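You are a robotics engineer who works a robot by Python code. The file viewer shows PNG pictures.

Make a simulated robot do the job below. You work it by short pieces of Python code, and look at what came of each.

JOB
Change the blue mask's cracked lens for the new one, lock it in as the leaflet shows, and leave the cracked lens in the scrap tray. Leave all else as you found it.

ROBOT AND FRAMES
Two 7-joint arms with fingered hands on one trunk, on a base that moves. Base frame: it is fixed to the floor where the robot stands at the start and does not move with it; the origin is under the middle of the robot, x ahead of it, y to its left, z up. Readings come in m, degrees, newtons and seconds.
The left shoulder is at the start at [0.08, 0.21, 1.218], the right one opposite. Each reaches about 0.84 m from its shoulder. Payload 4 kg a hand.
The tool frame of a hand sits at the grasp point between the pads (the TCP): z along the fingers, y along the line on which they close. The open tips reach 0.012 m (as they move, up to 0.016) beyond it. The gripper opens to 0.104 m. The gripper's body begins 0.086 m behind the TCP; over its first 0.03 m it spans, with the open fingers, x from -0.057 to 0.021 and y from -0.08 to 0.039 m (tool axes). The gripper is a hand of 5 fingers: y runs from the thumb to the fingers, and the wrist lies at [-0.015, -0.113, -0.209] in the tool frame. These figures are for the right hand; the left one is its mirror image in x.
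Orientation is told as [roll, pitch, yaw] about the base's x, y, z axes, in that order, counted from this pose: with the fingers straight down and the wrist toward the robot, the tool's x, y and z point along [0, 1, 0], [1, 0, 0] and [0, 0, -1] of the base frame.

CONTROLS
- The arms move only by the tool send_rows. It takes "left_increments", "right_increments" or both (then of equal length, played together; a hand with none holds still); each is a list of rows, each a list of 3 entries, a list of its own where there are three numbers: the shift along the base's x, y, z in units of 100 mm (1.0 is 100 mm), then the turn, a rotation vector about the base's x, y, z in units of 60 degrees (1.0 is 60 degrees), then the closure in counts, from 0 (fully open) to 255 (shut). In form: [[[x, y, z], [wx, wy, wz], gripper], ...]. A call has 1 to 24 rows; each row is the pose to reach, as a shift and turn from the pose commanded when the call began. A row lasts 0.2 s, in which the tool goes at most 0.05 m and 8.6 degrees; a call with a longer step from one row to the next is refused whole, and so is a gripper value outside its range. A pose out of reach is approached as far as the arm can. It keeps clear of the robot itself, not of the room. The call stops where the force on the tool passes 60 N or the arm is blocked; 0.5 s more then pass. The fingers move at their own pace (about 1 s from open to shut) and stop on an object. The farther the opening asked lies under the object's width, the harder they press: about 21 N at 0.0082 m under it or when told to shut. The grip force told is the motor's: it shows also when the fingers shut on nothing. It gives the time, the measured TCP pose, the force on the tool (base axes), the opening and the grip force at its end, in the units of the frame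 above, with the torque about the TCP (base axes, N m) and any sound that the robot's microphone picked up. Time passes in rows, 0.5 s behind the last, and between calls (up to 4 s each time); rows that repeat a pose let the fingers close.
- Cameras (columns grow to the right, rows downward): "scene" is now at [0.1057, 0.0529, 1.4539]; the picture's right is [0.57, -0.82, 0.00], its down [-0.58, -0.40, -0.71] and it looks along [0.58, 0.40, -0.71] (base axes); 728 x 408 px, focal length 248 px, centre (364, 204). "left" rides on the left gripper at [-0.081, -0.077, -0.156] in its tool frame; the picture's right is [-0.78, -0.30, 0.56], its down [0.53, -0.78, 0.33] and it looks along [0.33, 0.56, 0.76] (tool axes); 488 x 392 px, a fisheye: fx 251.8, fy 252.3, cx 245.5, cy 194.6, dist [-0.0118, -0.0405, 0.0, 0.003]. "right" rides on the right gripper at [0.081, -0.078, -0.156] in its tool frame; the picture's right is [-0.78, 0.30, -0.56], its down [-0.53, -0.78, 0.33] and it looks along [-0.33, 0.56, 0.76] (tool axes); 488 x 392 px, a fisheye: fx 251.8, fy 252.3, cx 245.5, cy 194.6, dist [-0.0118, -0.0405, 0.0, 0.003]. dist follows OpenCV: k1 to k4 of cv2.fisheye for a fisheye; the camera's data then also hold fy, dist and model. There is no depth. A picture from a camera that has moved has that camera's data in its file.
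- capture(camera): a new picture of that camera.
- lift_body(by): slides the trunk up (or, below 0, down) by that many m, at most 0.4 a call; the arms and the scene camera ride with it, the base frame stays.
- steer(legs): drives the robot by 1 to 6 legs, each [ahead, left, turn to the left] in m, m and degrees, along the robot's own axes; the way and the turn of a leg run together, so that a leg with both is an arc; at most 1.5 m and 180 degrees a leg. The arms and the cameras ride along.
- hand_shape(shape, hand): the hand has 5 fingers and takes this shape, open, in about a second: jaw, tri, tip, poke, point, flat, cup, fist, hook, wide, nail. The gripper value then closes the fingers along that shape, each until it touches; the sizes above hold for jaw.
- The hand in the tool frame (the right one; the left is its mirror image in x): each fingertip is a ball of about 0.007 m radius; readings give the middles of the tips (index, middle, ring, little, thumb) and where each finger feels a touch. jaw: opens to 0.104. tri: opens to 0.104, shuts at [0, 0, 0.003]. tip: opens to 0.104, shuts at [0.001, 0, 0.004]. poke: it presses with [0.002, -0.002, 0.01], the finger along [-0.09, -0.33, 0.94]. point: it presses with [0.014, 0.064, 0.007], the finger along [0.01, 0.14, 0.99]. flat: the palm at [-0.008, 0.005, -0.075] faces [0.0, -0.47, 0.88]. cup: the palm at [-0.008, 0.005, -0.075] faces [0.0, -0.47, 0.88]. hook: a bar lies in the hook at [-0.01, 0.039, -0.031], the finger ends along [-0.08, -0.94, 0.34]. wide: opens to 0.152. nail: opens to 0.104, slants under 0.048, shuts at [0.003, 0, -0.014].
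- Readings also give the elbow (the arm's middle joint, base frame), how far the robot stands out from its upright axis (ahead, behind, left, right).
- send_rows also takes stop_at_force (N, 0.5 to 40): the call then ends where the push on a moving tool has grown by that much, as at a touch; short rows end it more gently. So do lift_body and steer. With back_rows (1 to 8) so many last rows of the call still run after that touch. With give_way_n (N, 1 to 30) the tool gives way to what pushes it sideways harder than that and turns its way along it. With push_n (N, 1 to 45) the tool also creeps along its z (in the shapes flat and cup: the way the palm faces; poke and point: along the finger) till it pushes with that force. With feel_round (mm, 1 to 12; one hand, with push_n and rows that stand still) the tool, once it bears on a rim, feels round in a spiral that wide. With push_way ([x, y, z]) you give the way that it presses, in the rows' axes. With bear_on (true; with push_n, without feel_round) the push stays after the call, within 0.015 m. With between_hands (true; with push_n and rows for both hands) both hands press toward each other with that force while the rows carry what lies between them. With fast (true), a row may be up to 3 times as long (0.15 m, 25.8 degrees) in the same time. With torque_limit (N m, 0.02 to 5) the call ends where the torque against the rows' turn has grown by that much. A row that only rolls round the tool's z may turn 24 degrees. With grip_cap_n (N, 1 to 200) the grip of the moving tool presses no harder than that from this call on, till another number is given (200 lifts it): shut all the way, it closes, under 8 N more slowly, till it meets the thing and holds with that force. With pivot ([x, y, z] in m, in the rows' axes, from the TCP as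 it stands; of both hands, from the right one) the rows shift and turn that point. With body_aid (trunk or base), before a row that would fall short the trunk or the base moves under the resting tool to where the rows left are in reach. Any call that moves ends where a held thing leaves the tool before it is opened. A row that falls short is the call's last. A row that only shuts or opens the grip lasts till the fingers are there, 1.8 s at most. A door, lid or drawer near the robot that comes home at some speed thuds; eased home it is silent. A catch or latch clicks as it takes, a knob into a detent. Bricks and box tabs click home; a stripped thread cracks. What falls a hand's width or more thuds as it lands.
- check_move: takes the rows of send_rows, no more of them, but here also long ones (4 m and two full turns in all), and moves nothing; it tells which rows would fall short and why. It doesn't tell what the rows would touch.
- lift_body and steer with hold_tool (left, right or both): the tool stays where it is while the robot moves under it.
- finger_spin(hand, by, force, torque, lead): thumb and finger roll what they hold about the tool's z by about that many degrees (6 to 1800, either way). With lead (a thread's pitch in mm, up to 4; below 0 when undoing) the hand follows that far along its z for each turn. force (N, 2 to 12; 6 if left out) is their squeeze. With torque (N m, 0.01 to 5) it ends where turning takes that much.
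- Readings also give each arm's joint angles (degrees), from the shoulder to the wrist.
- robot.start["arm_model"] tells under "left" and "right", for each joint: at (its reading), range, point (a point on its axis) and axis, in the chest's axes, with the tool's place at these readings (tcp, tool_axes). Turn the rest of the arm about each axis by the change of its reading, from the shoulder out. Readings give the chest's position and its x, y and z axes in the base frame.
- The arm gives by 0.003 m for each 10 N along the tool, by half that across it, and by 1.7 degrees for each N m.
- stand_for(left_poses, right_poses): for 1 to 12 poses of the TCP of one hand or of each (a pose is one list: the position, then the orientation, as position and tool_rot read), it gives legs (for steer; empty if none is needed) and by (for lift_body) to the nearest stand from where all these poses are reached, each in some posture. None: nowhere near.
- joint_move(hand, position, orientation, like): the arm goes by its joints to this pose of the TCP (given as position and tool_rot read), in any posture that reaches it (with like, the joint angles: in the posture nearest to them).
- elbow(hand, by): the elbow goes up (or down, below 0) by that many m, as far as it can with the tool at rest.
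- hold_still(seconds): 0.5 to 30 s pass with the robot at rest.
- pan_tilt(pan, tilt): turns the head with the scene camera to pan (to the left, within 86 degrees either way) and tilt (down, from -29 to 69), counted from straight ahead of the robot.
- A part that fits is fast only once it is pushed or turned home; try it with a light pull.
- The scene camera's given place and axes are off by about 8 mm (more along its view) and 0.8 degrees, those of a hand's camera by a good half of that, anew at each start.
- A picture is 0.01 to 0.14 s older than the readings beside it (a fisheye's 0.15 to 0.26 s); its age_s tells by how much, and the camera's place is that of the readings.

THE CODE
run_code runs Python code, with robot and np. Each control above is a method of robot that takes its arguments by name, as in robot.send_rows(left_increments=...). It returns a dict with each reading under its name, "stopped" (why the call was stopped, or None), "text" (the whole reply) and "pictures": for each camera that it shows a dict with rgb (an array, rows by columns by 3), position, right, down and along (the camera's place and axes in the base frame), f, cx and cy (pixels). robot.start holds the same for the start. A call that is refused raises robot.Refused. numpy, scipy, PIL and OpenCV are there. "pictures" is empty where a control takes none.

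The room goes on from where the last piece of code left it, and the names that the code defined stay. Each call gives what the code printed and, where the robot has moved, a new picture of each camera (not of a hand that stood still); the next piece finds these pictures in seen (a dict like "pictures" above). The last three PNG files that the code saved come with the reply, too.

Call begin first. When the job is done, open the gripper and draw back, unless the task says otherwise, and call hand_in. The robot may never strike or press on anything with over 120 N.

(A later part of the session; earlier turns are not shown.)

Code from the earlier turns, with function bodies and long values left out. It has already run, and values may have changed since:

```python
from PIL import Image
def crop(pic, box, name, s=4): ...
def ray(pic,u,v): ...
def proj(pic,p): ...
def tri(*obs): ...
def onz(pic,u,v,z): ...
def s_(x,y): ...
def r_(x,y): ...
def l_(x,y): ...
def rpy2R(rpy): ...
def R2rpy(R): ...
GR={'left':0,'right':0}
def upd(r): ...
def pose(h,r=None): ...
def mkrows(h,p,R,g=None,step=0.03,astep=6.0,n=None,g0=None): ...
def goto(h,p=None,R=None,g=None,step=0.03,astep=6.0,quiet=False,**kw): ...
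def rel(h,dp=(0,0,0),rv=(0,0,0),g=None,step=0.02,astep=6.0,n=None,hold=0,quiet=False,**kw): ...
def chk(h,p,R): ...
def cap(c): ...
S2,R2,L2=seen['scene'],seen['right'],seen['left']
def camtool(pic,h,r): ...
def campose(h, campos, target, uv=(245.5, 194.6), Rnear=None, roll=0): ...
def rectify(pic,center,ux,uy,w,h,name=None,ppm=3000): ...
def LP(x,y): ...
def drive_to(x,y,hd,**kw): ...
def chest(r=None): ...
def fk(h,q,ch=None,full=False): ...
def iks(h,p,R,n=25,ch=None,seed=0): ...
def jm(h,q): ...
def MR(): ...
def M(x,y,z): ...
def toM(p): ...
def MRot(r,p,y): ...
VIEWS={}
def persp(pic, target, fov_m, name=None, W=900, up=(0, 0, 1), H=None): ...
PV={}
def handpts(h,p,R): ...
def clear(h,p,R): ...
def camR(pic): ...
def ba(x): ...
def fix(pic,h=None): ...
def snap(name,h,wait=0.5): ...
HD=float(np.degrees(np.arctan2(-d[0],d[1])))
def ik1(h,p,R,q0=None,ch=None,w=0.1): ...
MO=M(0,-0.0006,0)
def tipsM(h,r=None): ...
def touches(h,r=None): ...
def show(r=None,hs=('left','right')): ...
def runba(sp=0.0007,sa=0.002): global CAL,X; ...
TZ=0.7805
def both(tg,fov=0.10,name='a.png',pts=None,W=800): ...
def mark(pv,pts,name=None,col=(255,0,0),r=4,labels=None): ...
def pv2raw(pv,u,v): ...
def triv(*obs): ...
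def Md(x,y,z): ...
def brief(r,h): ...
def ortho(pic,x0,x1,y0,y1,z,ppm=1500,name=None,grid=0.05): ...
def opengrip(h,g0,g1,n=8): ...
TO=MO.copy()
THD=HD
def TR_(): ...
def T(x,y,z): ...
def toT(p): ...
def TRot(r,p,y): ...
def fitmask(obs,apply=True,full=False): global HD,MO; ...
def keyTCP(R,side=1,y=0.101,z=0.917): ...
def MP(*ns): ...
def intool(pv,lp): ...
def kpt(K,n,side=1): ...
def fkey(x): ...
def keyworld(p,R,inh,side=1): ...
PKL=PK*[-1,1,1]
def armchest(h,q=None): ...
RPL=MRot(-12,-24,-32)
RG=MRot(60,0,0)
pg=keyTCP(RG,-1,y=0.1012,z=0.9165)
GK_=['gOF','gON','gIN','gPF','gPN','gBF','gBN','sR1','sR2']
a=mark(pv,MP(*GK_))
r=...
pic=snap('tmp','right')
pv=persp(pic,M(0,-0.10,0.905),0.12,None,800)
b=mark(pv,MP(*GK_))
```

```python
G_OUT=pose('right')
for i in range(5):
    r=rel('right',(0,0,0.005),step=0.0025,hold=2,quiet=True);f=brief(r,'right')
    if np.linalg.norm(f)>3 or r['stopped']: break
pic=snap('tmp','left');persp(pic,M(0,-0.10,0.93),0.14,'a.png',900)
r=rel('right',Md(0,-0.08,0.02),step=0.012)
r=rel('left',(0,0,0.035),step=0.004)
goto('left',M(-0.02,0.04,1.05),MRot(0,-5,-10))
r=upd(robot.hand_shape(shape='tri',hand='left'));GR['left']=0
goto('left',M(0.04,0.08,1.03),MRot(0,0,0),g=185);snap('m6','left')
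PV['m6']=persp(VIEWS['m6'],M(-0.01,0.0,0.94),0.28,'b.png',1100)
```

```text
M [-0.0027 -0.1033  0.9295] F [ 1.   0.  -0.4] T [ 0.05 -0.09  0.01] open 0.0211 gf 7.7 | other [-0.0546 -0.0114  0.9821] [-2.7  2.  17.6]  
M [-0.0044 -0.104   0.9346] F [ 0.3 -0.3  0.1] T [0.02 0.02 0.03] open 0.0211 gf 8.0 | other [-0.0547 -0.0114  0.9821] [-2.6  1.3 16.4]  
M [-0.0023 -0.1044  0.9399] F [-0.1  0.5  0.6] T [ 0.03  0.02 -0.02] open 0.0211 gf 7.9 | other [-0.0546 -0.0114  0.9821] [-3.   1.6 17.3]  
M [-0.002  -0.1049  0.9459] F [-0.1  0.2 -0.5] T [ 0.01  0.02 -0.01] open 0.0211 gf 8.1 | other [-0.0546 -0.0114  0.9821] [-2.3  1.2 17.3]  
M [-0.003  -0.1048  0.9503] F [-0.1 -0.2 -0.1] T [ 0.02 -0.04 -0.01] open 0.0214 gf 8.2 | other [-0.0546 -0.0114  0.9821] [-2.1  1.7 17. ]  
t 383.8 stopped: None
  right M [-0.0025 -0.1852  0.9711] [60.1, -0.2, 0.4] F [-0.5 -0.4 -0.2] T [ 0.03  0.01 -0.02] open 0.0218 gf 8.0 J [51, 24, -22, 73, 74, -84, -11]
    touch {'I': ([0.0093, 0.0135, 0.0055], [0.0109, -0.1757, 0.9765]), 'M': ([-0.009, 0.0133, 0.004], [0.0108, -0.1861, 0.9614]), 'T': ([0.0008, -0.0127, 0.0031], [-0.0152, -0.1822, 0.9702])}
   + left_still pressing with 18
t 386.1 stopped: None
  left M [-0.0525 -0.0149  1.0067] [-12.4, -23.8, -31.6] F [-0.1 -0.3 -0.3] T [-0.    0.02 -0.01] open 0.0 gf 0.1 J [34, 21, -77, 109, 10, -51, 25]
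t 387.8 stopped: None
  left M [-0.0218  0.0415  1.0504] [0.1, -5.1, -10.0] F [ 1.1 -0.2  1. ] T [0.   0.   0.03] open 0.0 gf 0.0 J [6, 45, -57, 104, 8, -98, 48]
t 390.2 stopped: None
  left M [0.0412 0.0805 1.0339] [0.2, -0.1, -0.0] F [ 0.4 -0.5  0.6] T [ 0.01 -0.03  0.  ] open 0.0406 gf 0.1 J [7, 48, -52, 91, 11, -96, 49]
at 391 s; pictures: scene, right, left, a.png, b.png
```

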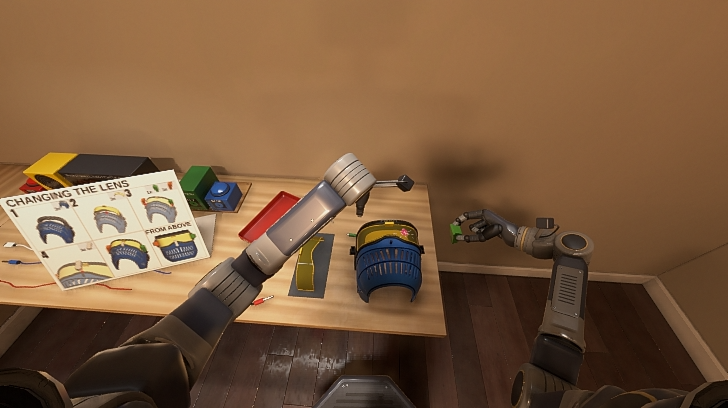

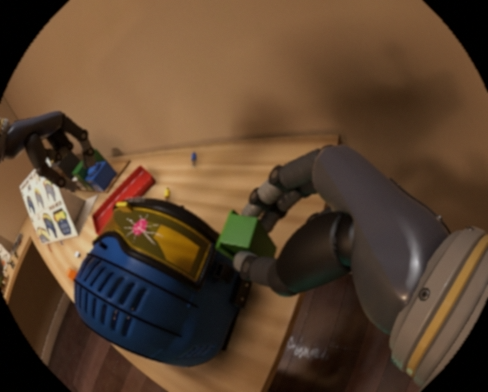

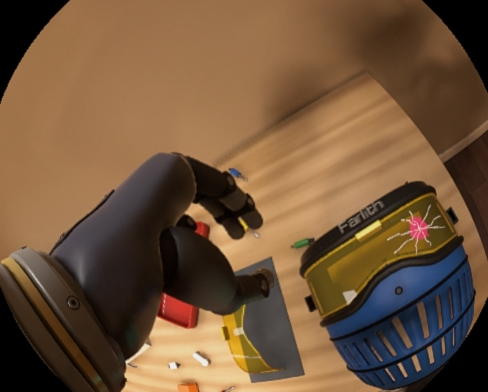

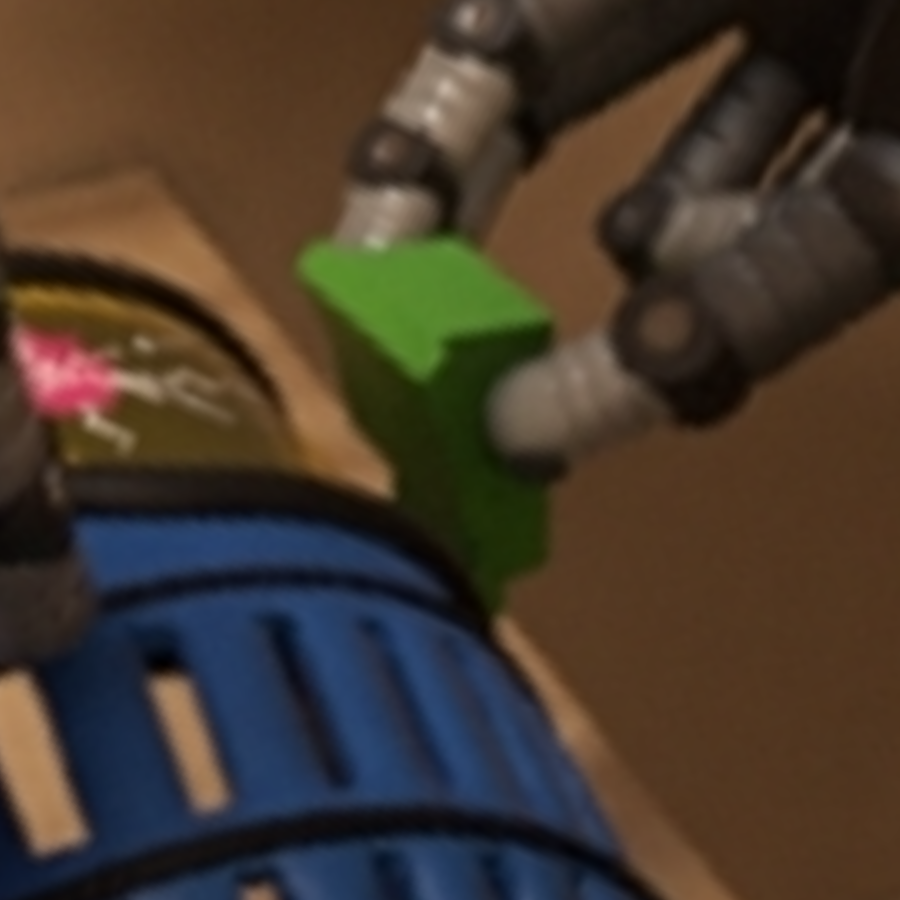

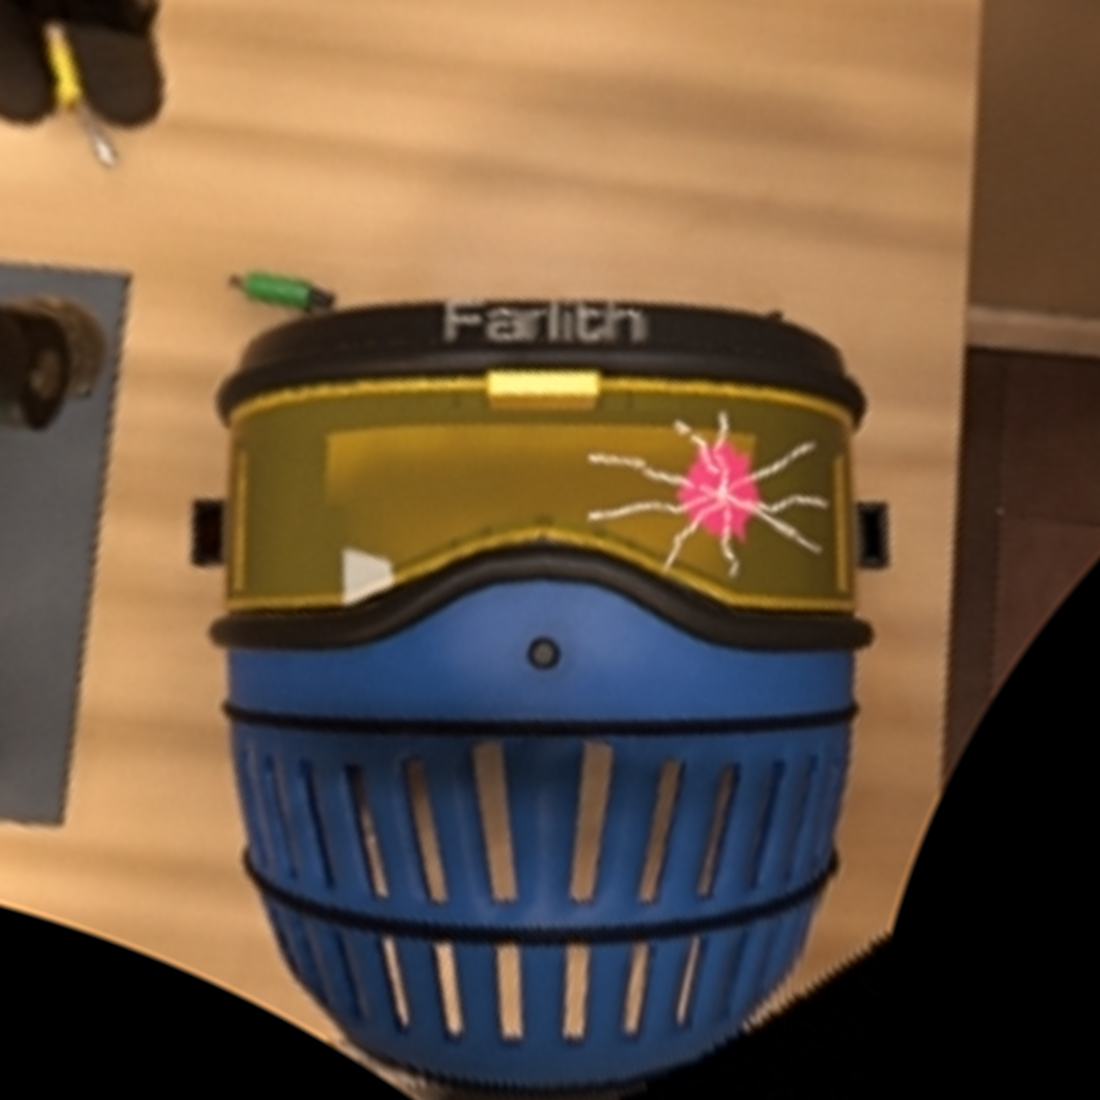

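```python
fitmask({'m6':dict(tFL=(489,372),tNL=(489,394),tFR=(599,372),tNR=(599,394),pink=(722,492),peg=(543,653),aL1f=(489,744),aL1n=(506,900),aR1f=(597,743),aR1n=(582,900),stR=(776,315))})
goto('right',M(0.045,-0.145,0.96),MRot(60,0,0),step=0.012)
RT=MRot(0,-3,0)
goto('left',M(0.0215,0.0,1.02),RT,g=215,quiet=True)
goto('left',M(0.0215,0.0,1.002),RT,step=0.008);print(tipsM('left')[[0,1,4]])
TB=['tFL','tFR','tNL','tNR','pink','peg']
both(M(0.02,0,0.98),0.10,pts=MP(*TB))
```

```text
mask in table frame [0.0022 0.004 ] yaw 5.25 [] rms mm 0.4 max 1.0
t 393.1 stopped: None
  right M [ 0.0452 -0.1432  0.9583] [60.1, -0.1, 0.1] F [-0.8  0.1 -0.2] T [ 0.01 -0.01  0.01] open 0.0221 gf 7.8 J [43, 27, -26, 68, 76, -73, -9]
    touch {'I': ([0.0093, 0.0144, 0.0048], [0.0596, -0.1344, 0.964]), 'M': ([-0.0074, 0.0137, 0.0035], [0.0589, -0.1438, 0.9502]), 'T': ([0.0014, -0.013, 0.0036], [0.0322, -0.1394, 0.9577])}
t 395.4 stopped: None
  left M [0.0222 0.0006 1.0034] [0.0, -2.9, 0.2] F [ 0.4 -0.4  0. ] T [-0.01 -0.02  0.02] open 0.0152 gf 0.1 J [-5, 48, -56, 84, 4, -92, 60]
[[ 0.0377 -0.0082  1.0009]
 [ 0.0372  0.0102  1.    ]
 [ 0.0067  0.0008  0.9997]]
at 396 s; pictures: scene, right, left, a.png
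```

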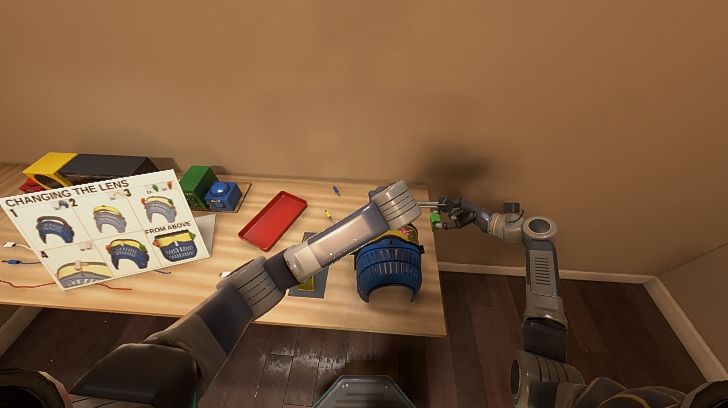

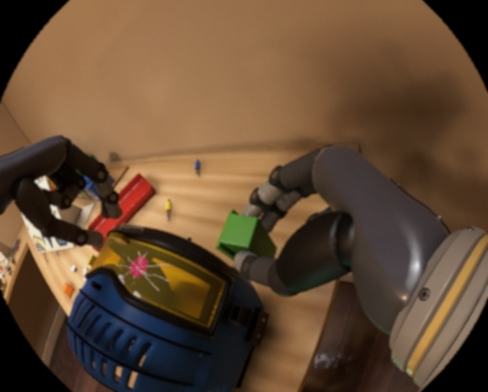

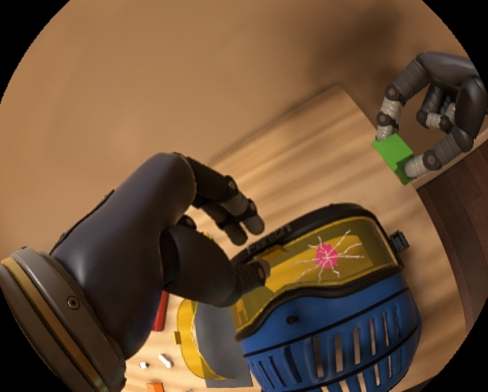

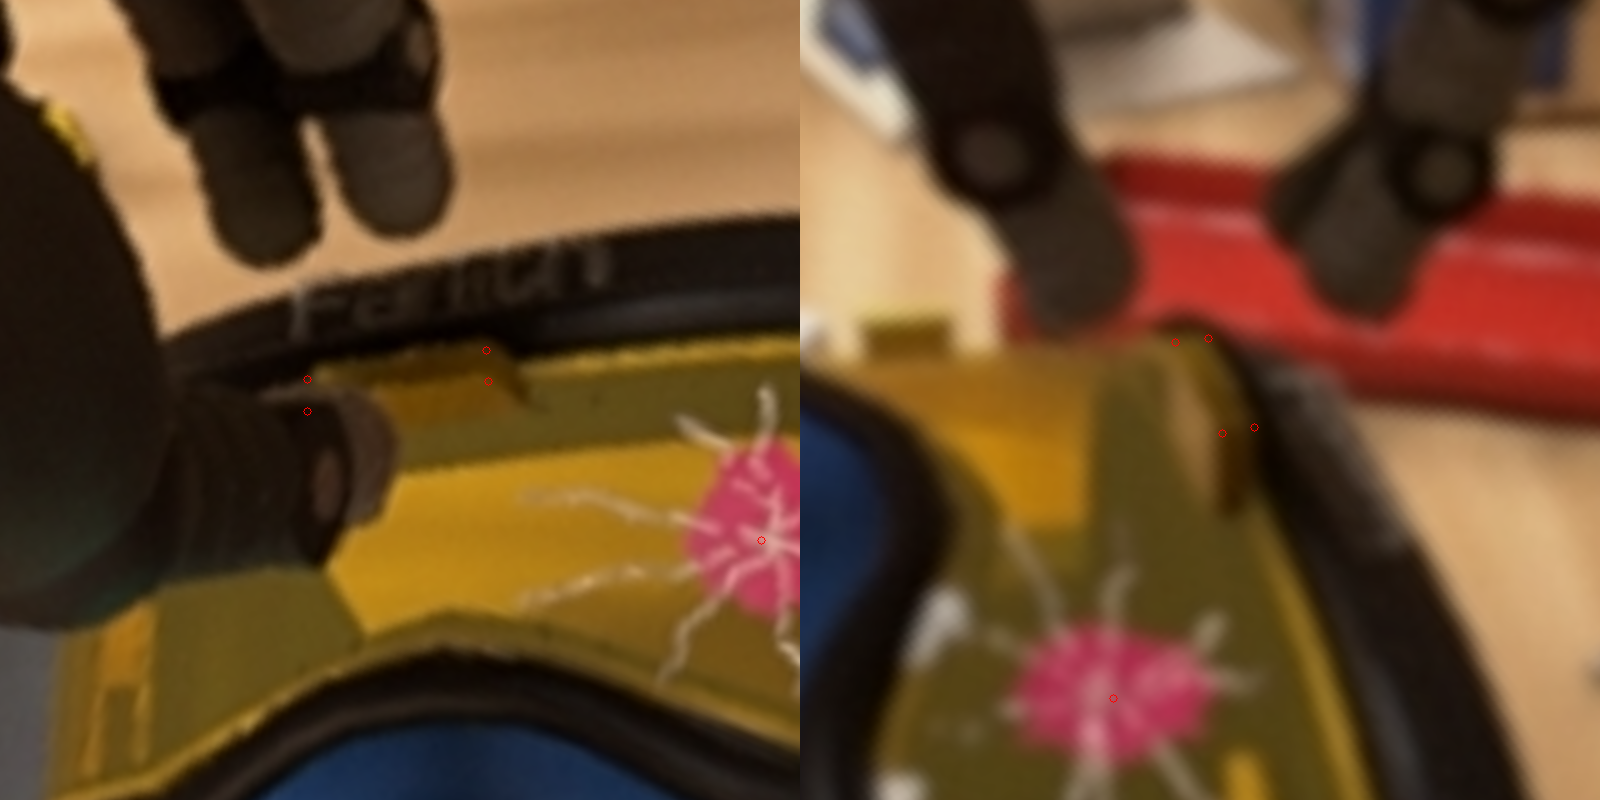

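```python
r=rel('left',Md(0,-0.001,-0.024),step=0.0012,stop_at_force=3);print(tipsM('left')[[0,1,4]])
r=rel('left',(0,0,-0.0005),hold=2)
r=rel('left',g=255,hold=2,grip_cap_n=12);print(tipsM('left')[[0,1,4]])
both(M(0.02,0,0.98),0.10,pts=MP(*TB))
```

```text
t 400.4 stopped: stopped in row 20 (left hand): the force on the tool changed by as much as was asked; the commanded pose now l
  left M [ 0.0232 -0.0004  0.9841] [0.3, -2.8, 0.3] F [ 0.4 -0.2  1.1] T [0.   0.01 0.02] open 0.0148 gf 0.1 J [-5, 46, -56, 82, 3, -90, 61]
[[ 0.0388 -0.0092  0.9815]
 [ 0.0383  0.0092  0.9807]
 [ 0.0078 -0.0003  0.9804]]
t 401.1 stopped: None
  left M [ 0.0228 -0.0006  0.984 ] [0.2, -2.8, 0.2] F [0.  0.  0.6] T [-0.    0.02  0.04] open 0.0148 gf 0.2 J [-5, 46, -56, 82, 3, -90, 61]
    touch {'T': ([-0.0033, -0.0194, 0.012], [0.0041, -0.0039, 0.9711])}
   + left_mean force [0.12, -0.15, 1.38]
   + right_mean force [0.31, -0.31, -0.23]
t 402.6 stopped: None
  left M [ 0.0226 -0.0007  0.9844] [0.2, -2.8, 0.2] F [-1.1  0.9  2.9] T [ 0.04 -0.01 -0.04] open 0.0002 gf 12.3 J [-5, 46, -56, 82, 3, -90, 61]
    touch {'I': ([-0.0085, 0.0039, 0.0043], [0.0267, -0.0091, 0.9803]), 'M': ([0.0104, 0.0035, 0.0047], [0.0263, 0.0098, 0.9799]), 'T': ([0.0, -0.003, 0.0025], [0.0197, -0.0007, 0.9818])}
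   + left_mean force [0.24, -0.01, 2.74]
   + right_mean force [0.02, 0.09, 0.01]
[[ 0.0304 -0.0095  0.981 ]
 [ 0.0303  0.0089  0.9807]
 [ 0.0155 -0.0003  0.9806]]
at 403 s; pictures: scene, left, a.png
```

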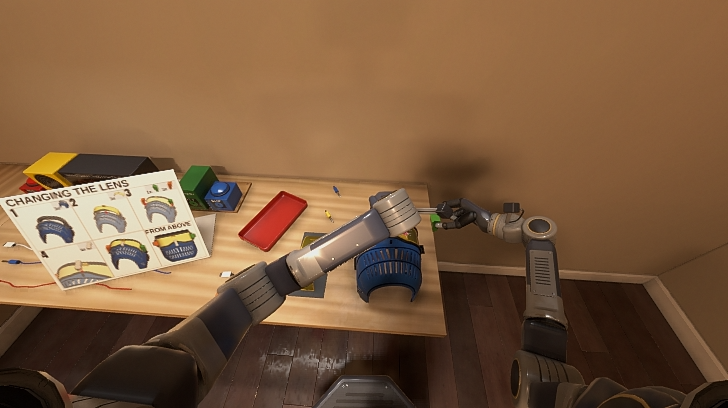

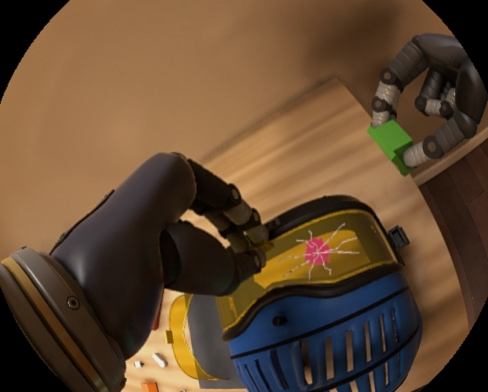

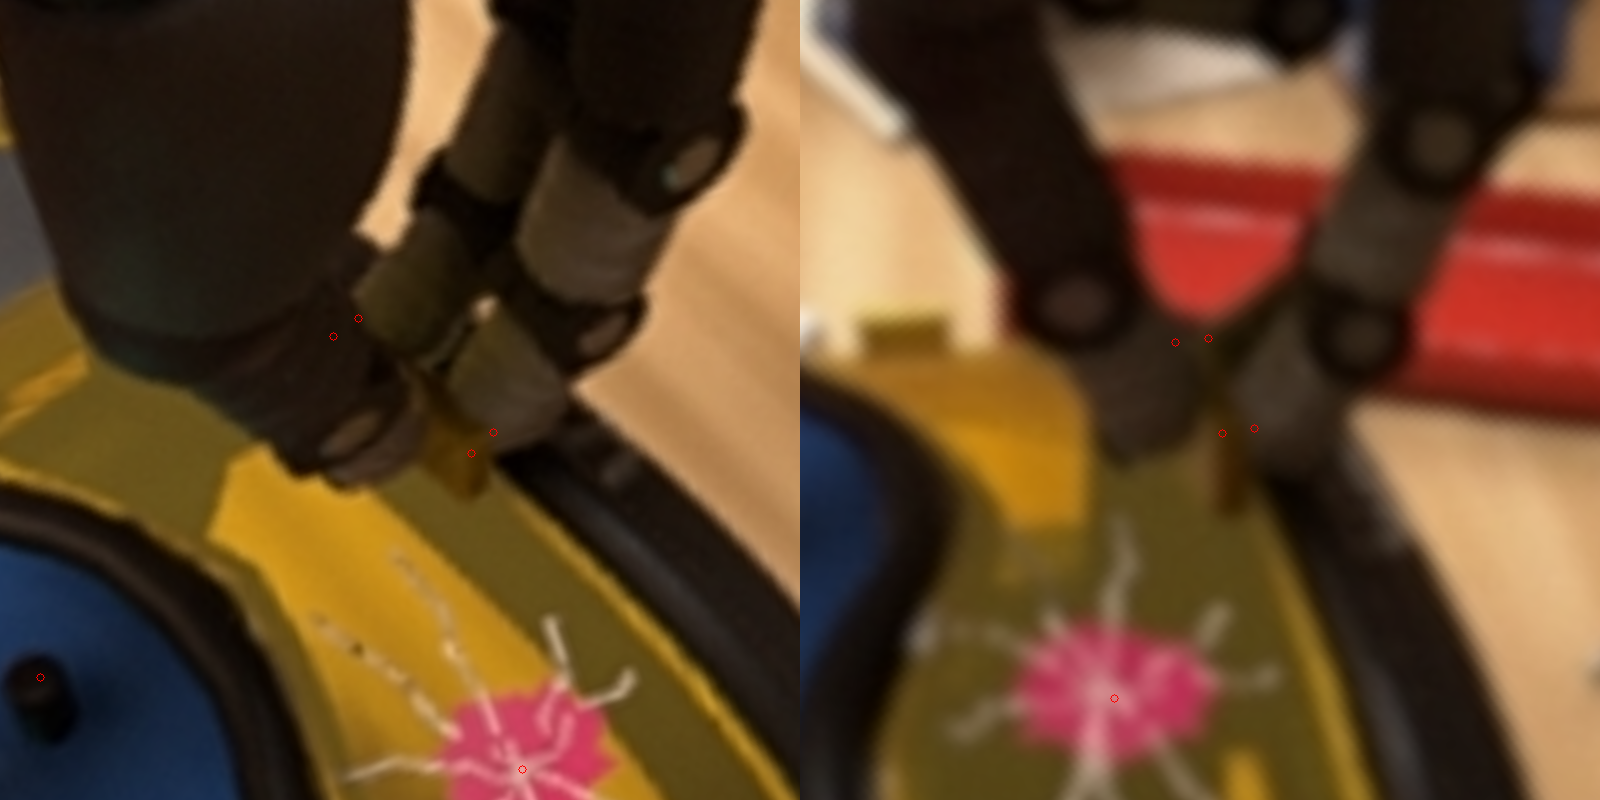

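```python
L_SEAT=pose('left')
for i in range(8):
    r=rel('left',(0,0,0.001),hold=4,quiet=True);f=brief(r,'left')
    if f[2]<-2.0 or r['stopped'] or 'heard' in r: break
print(touches('left'))
both(M(0.0,0,0.95),0.24,pts=MP(*TB,'l1R','l2R','sR1','sR2'))
```

```text
M [0.0214 0.0001 0.9834] F [-0.2  0.4  0.4] T [ 0.04 -0.   -0.01] open 0.0002 gf 11.9 | other [ 0.0449 -0.1419  0.9587] [-0.4  0.   0. ]  
M [ 0.0208 -0.0009  0.9843] F [-0.1 -0.1 -0.8] T [0.02 0.   0.01] open 0.0002 gf 11.6 | other [ 0.0449 -0.1419  0.9587] [ 0.2  0.1 -0.2]  
M [ 0.0208 -0.0009  0.9844] F [-0.5  0.2 -0.8] T [ 0.02  0.02 -0.03] open 0.0002 gf 12.0 | other [ 0.0449 -0.1419  0.9586] [ 0.  -0.1 -0.1]  
M [ 0.0226 -0.0006  0.9864] F [-0.7  0.1 -0.3] T [ 0.01 -0.02  0.01] open 0.0002 gf 12.1 | other [ 0.0449 -0.1419  0.9586] [ 0.   0.2 -0.1]  
M [ 0.0227 -0.0001  0.9868] F [-0.5 -0.  -0.5] T [0.03 0.02 0.  ] open 0.0002 gf 12.2 | other [ 0.0449 -0.1419  0.9586] [-0.  -0.1 -0.2]  
M [0.0229 0.0006 0.9879] F [-0.3  0.2 -0.3] T [-0.01  0.    0.01] open 0.0002 gf 12.5 | other [ 0.0449 -0.1419  0.9586] [-0.1  0.1 -0.2]  
M [0.0229 0.0005 0.9893] F [-0.3  0.  -0. ] T [-0.04  0.01 -0.01] open 0.0002 gf 12.5 | other [ 0.0449 -0.1419  0.9586] [ 0.1 -0.1 -0.1]  
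M [ 0.0214 -0.0006  0.9903] F [-0.5  0.1 -0.6] T [ 0.01 -0.    0.  ] open 0.0002 gf 11.8 | other [ 0.0449 -0.1419  0.9586] [ 0.4 -0.1 -0.1]  
{'I': ([-0.0093, 0.0021, 0.0026], [0.0236, -0.0099, 0.9878]), 'M': ([0.0083, 0.0015, 0.0037], [0.023, 0.0077, 0.9867]), 'T': ([-0.0001, -0.0037, 0.0027], [0.0178, -0.0007, 0.9874])}
at 413 s; pictures: scene, left, a.png
```

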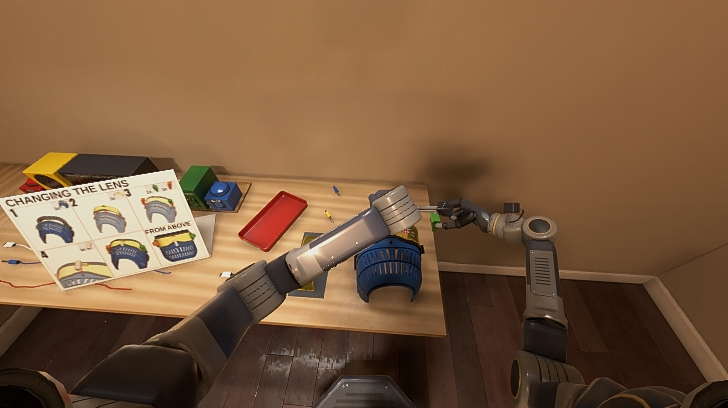

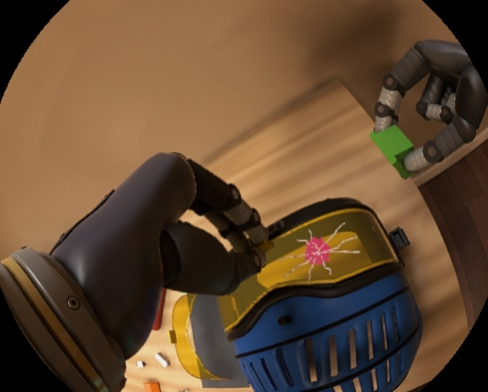

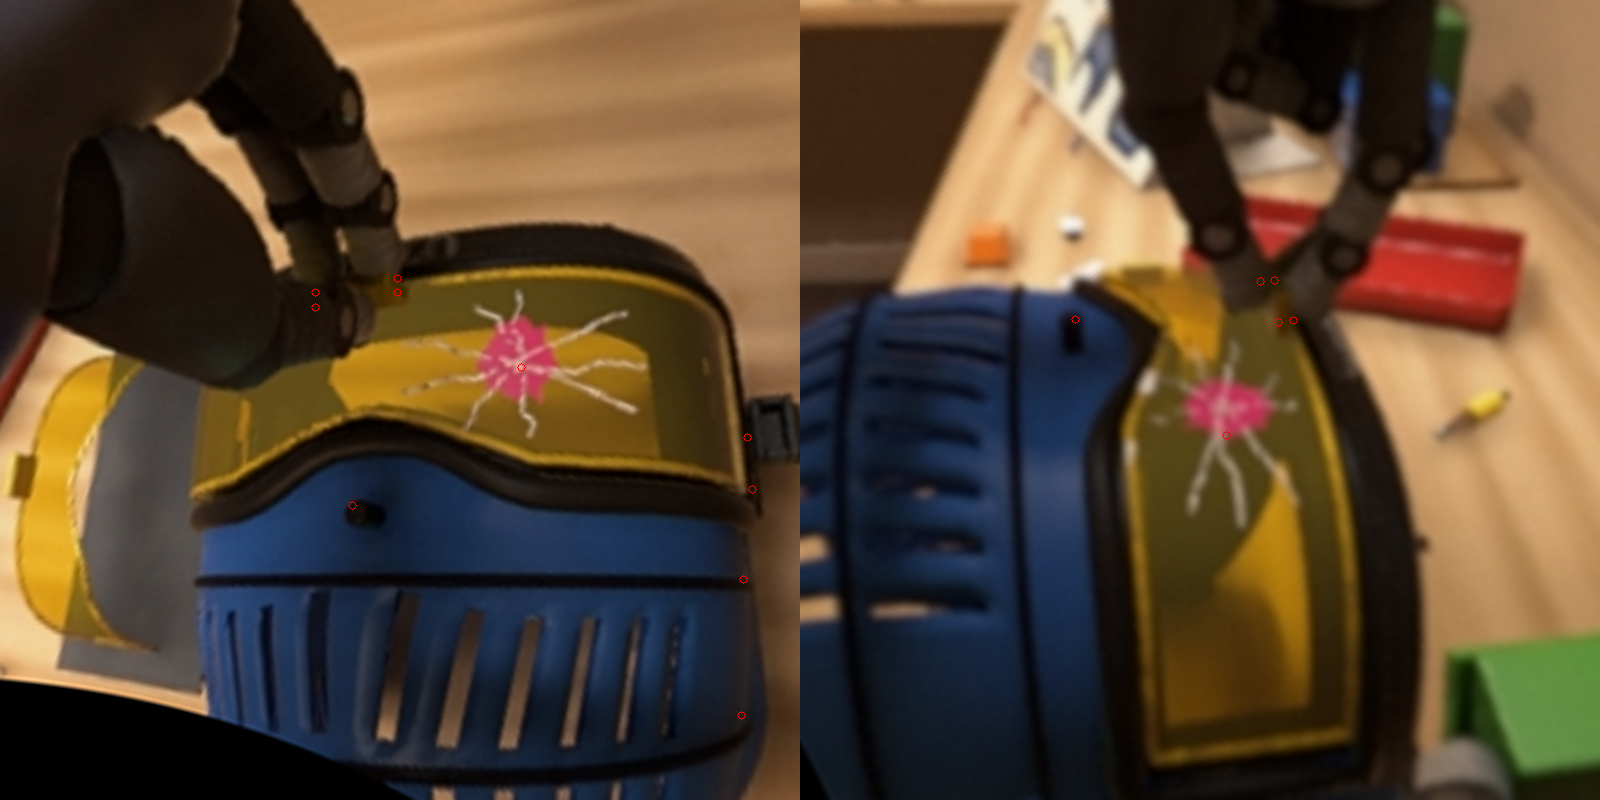

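```python
r=rel('left',(0,0,0.02),step=0.004,stop_at_force=2.5)
r=rel('left',(0,0,0.09),step=0.008)
a=ortho(seen['scene'],-0.1,0.4,0.2,0.65,TZ,1500)
def orthoT(pic,x0,x1,y0,y1,z,ppm=1500,name=None,grid=0.05):
    global MO,HD
    sv=(MO,HD);MO,HD=TO,THD
    try: return ortho(pic,x0,x1,y0,y1,z,ppm,name,grid)
    finally: MO,HD=sv
ims=[orthoT(p,-0.05,0.35,0.25,0.60,TZ+0.025,1500) for p in(fix(dict(L2,h='left')),fix(dict(R2,h='right')),VIEWS['L6'])]
Image.fromarray(np.hstack(ims)).save('a.png')
both(pose('left')[0]+[0,0,-0.05],0.28,'b.png')
```

```text
t 414.8 stopped: None
  left M [0.0215 0.0001 1.0125] [0.2, -2.8, 0.2] F [-0.7  0.3 -0.1] T [ 0.01 -0.   -0.03] open 0.0002 gf 11.2 J [-6, 49, -54, 84, 4, -94, 60]
    touch {'I': ([-0.009, 0.0029, 0.0029], [0.0246, -0.0089, 1.0097]), 'M': ([0.0086, 0.0021, 0.0043], [0.0238, 0.0087, 1.0083]), 'T': ([-0.0002, -0.0031, 0.003], [0.0185, -0.0001, 1.0094])}
t 417.7 stopped: None
  left M [0.0217 0.0007 1.1   ] [0.2, -2.8, 0.2] F [ 0.8 -0.2  0.7] T [ 0.01 -0.    0.03] open 0.0002 gf 11.5 J [-8, 59, -48, 86, 10, -105, 56]
    touch {'I': ([-0.0088, 0.0021, 0.0029], [0.0239, -0.0081, 1.0972]), 'M': ([0.0098, 0.0021, 0.0042], [0.0239, 0.0105, 1.0959]), 'T': ([0.0008, -0.0024, 0.0027], [0.0194, 0.0015, 1.0972])}
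at 418 s; pictures: scene, left, a.png, b.png
```

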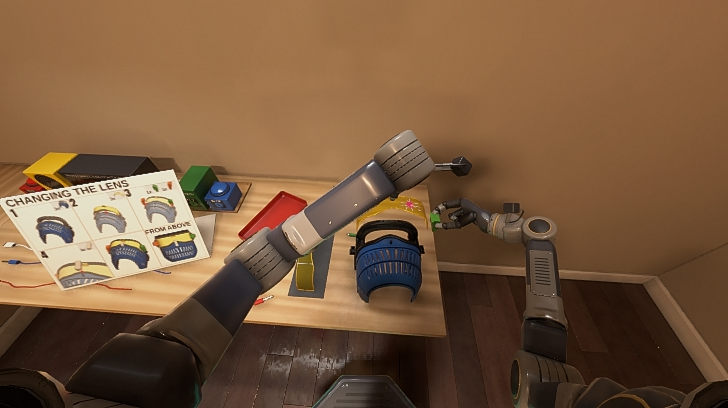

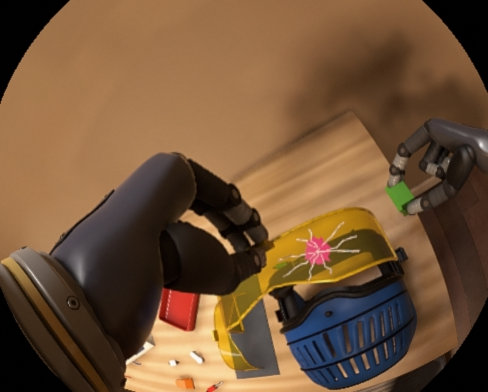

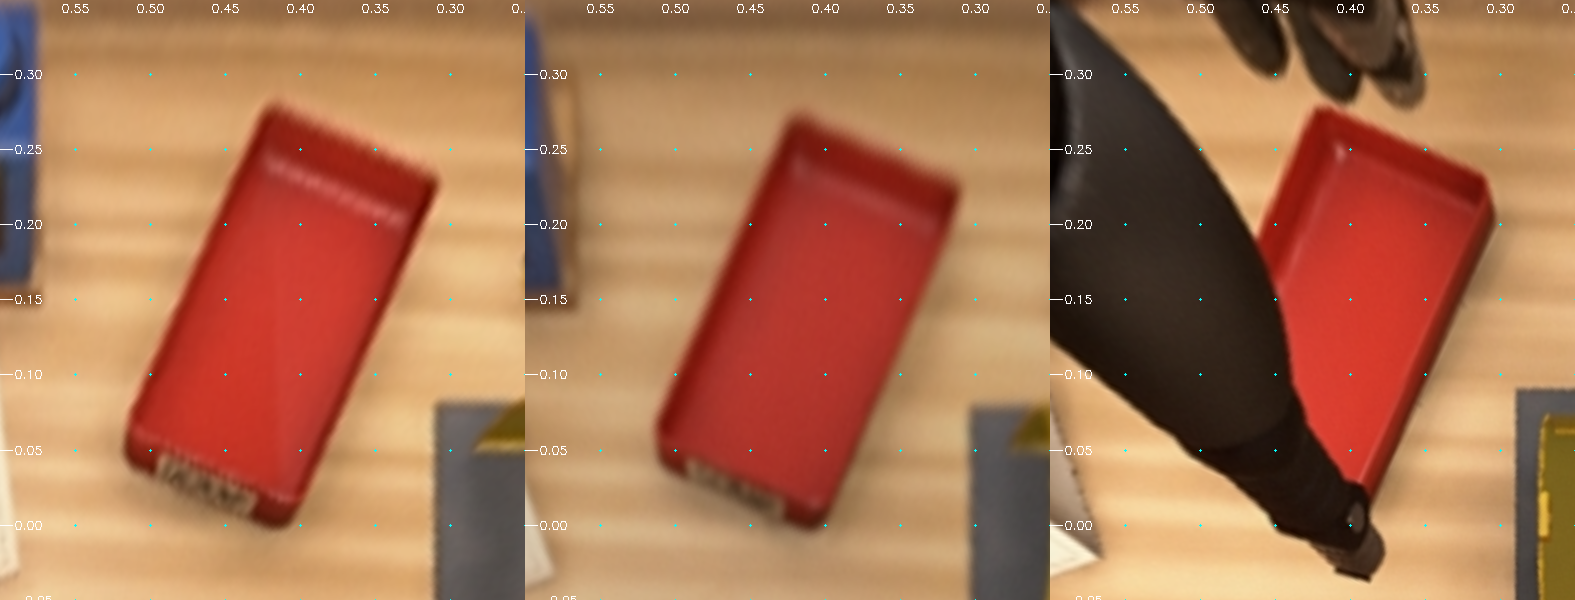

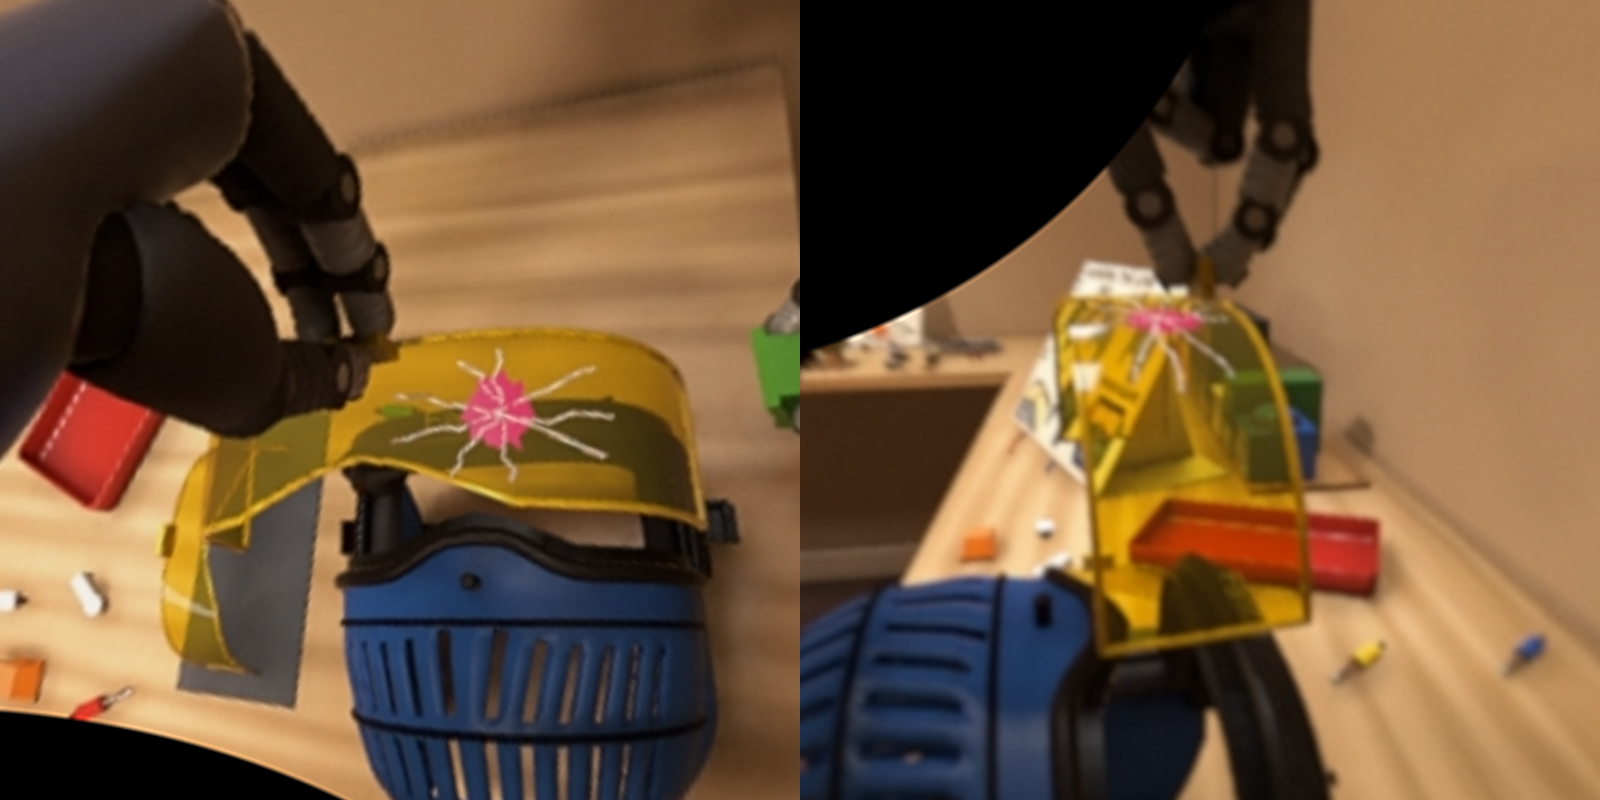

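```python
RD=TRot(0,-3,66);pd=T(0.154,0.426,0.875)
for dz in(0,-0.05,-0.1):
    cp,cR=chest();print(dz,ik1('left',pd,RD,None,(cp+[0,0,dz],cR)),ik1('left',pd+[0,0,0.1],RD,None,(cp+[0,0,dz],cR)))
goto('left',T(0.06,0.22,1.08),TRot(0,-3,25),step=0.015,astep=4)
chk('left',pd+[0,0,0.08],RD);chk('left',pd,RD)
```

```text
0 ('err 0.00 margin 26', [4.0, 53.0, 2.0, 28.0, -39.0, -63.0, 70.0], [0.41, 0.5, 1.1]) ('err 0.00 margin 40', [-1.0, 56.0, 15.0, 44.0, -45.0, -75.0, 55.0], [0.43, 0.48, 1.11])
-0.05 ('err 0.00 margin 36', [2.0, 53.0, 7.0, 38.0, -40.0, -70.0, 62.0], [0.42, 0.5, 1.05]) ('err 0.00 margin 37', [-5.0, 61.0, 24.0, 48.0, -52.0, -78.0, 49.0], [0.45, 0.47, 1.08])
-0.1 ('err 0.00 margin 40', [-1.0, 56.0, 15.0, 44.0, -45.0, -75.0, 55.0], [0.43, 0.48, 1.01]) ('err 0.00 margin 27', [2.0, 63.0, 6.0, 49.0, -38.0, -88.0, 50.0], [0.45, 0.5, 1.04])
t 421.6 stopped: None
  left M [0.078  0.2106 1.0808] [0.0, -2.9, 19.7] F [ 0.1  0.2 -0.2] T [ 0.04 -0.02 -0.03] open 0.0002 gf 12.2 J [18, 51, -46, 94, 6, -104, 49]
    touch {'I': ([-0.0091, 0.002, 0.0027], [0.0831, 0.2027, 1.0782]), 'M': ([0.0095, 0.0019, 0.004], [0.0768, 0.2202, 1.0769]), 'T': ([-0.0002, -0.0022, 0.0032], [0.0762, 0.2097, 1.0775])}
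every row is in reach
left fingertips at the last pose, as now bent (base frame): [[0.747, 0.729, 0.952], [0.729, 0.732, 0.951], [0.71, 0.721, 1.02], [0.698, 0.721, 1.024], [0.735, 0.716, 0.951]]
every row is in reach
left fingertips at the last pose, as now bent (base frame): [[0.747, 0.729, 0.872], [0.729, 0.732, 0.871], [0.71, 0.721, 0.94], [0.698, 0.721, 0.944], [0.735, 0.716, 0.871]]
at 422 s; pictures: scene, left
```

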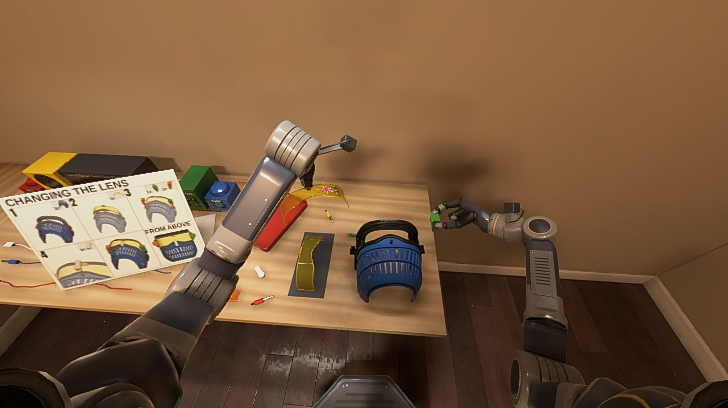

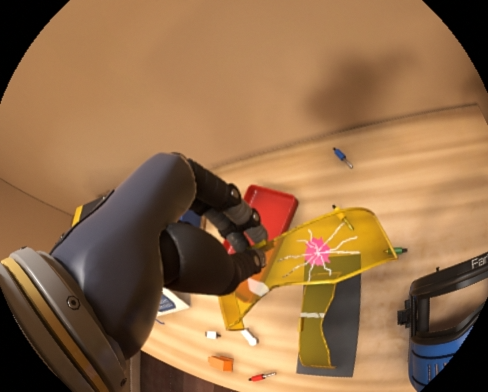

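```python
goto('left',pd+[0,0,0.11],RD,step=0.015,astep=4,quiet=True)
goto('left',pd+[0,0,0.035],RD,step=0.012)
pic=snap('tmp','left');orthoT(pic,-0.05,0.35,0.25,0.60,TZ+0.035,2200,'a.png')
ps=snap('tmps','scene',0);persp(ps,T(0.15,0.41,0.83),0.4,'b.png',900);
```

```text
t 428.1 stopped: None
  left M [0.191  0.4023 0.9096] [0.0, -3.2, 60.9] F [-0.1  0.1  0.4] T [ 0.02  0.   -0.01] open 0.0002 gf 11.8 J [16, 56, -39, 37, -7, -74, 76]
    touch {'I': ([-0.0081, 0.0024, 0.0032], [0.1993, 0.4006, 0.9065]), 'M': ([0.0093, 0.0023, 0.0045], [0.1841, 0.409, 0.9052]), 'T': ([0.0002, -0.0022, 0.0032], [0.1898, 0.4006, 0.9063])}
at 429 s; pictures: scene, left, a.png, b.png
```

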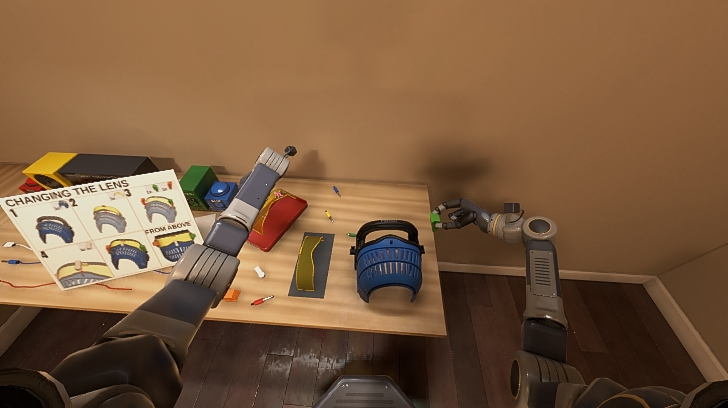

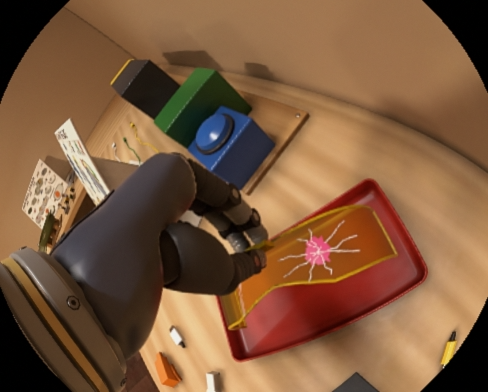

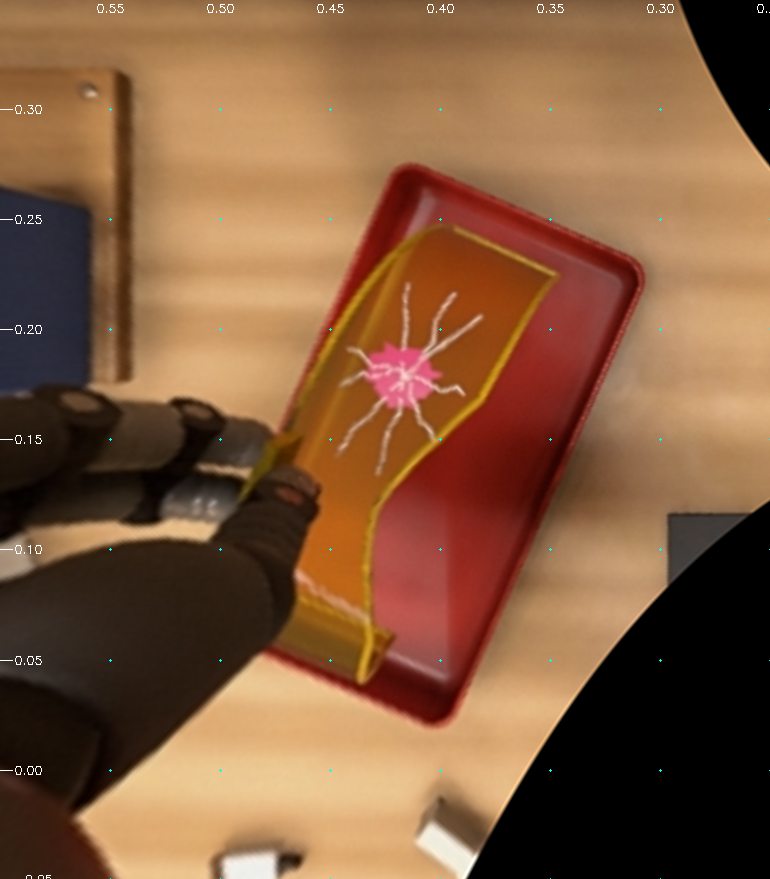

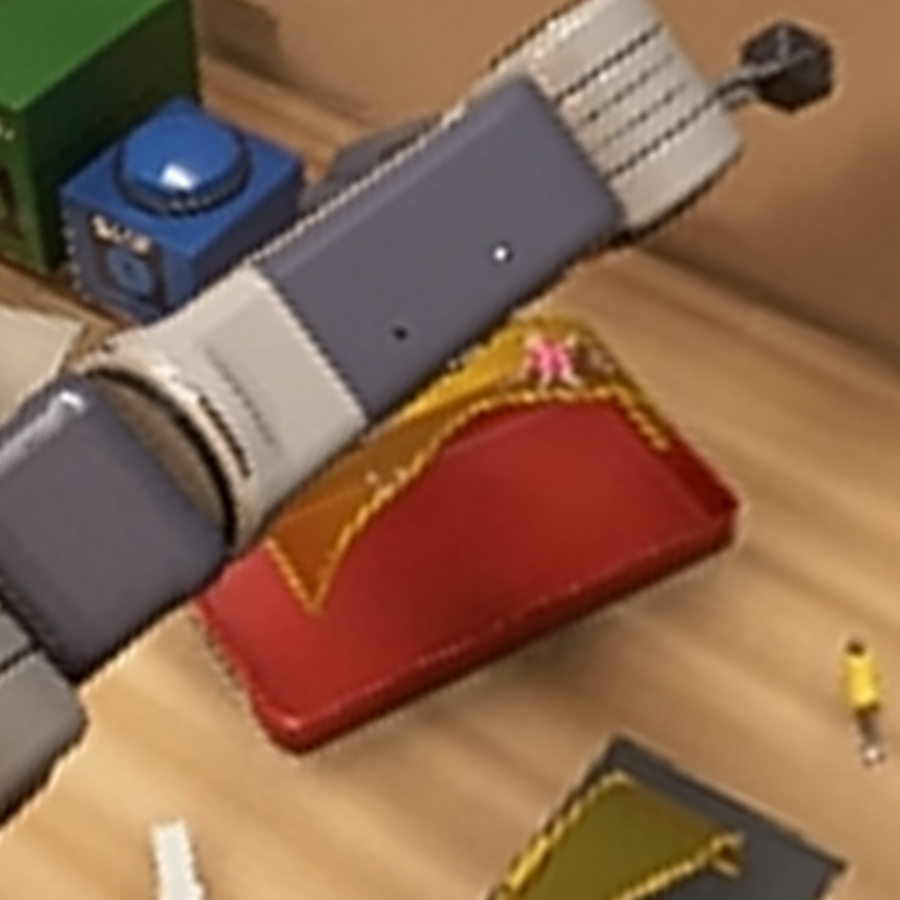

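```python
r=rel('left',TR_()@np.array([-0.003,0.0,-0.028]),step=0.004,stop_at_force=2.5)
r=rel('left',(0,0,-0.02),step=0.001,stop_at_force=2.0)
pic=snap('tmp','left');orthoT(pic,-0.05,0.35,0.25,0.60,TZ+0.004,2200,'a.png');
```

```text
t 430.7 stopped: None
  left M [0.1877 0.4036 0.8827] [-0.1, -3.2, 60.9] F [-0.3 -0.3 -0.5] T [-0.    0.02  0.  ] open 0.0002 gf 11.6 J [15, 55, -39, 32, -8, -69, 78]
    touch {'I': ([-0.0082, 0.0019, 0.0041], [0.1959, 0.4014, 0.8787]), 'M': ([0.0097, 0.0022, 0.0039], [0.1804, 0.4104, 0.8789]), 'T': ([-0.0005, -0.0034, 0.0027], [0.1866, 0.4005, 0.8798])}
t 434.0 stopped: stopped in row 14 (left hand): the force on the tool changed by as much as was asked; the commanded pose now l
  left M [0.1876 0.405  0.8708] [0.0, -3.2, 60.9] F [-0.3 -0.6  1. ] T [-0.02 -0.01  0.  ] open 0.0002 gf 12.3 J [14, 55, -39, 30, -8, -68, 79]
    touch {'I': ([-0.0077, 0.002, 0.0032], [0.1954, 0.4031, 0.8677]), 'M': ([0.0102, 0.0021, 0.0041], [0.1798, 0.412, 0.8668]), 'T': ([0.0, -0.0033, 0.004], [0.1861, 0.4023, 0.8666])}
at 434 s; pictures: scene, left, a.png
```

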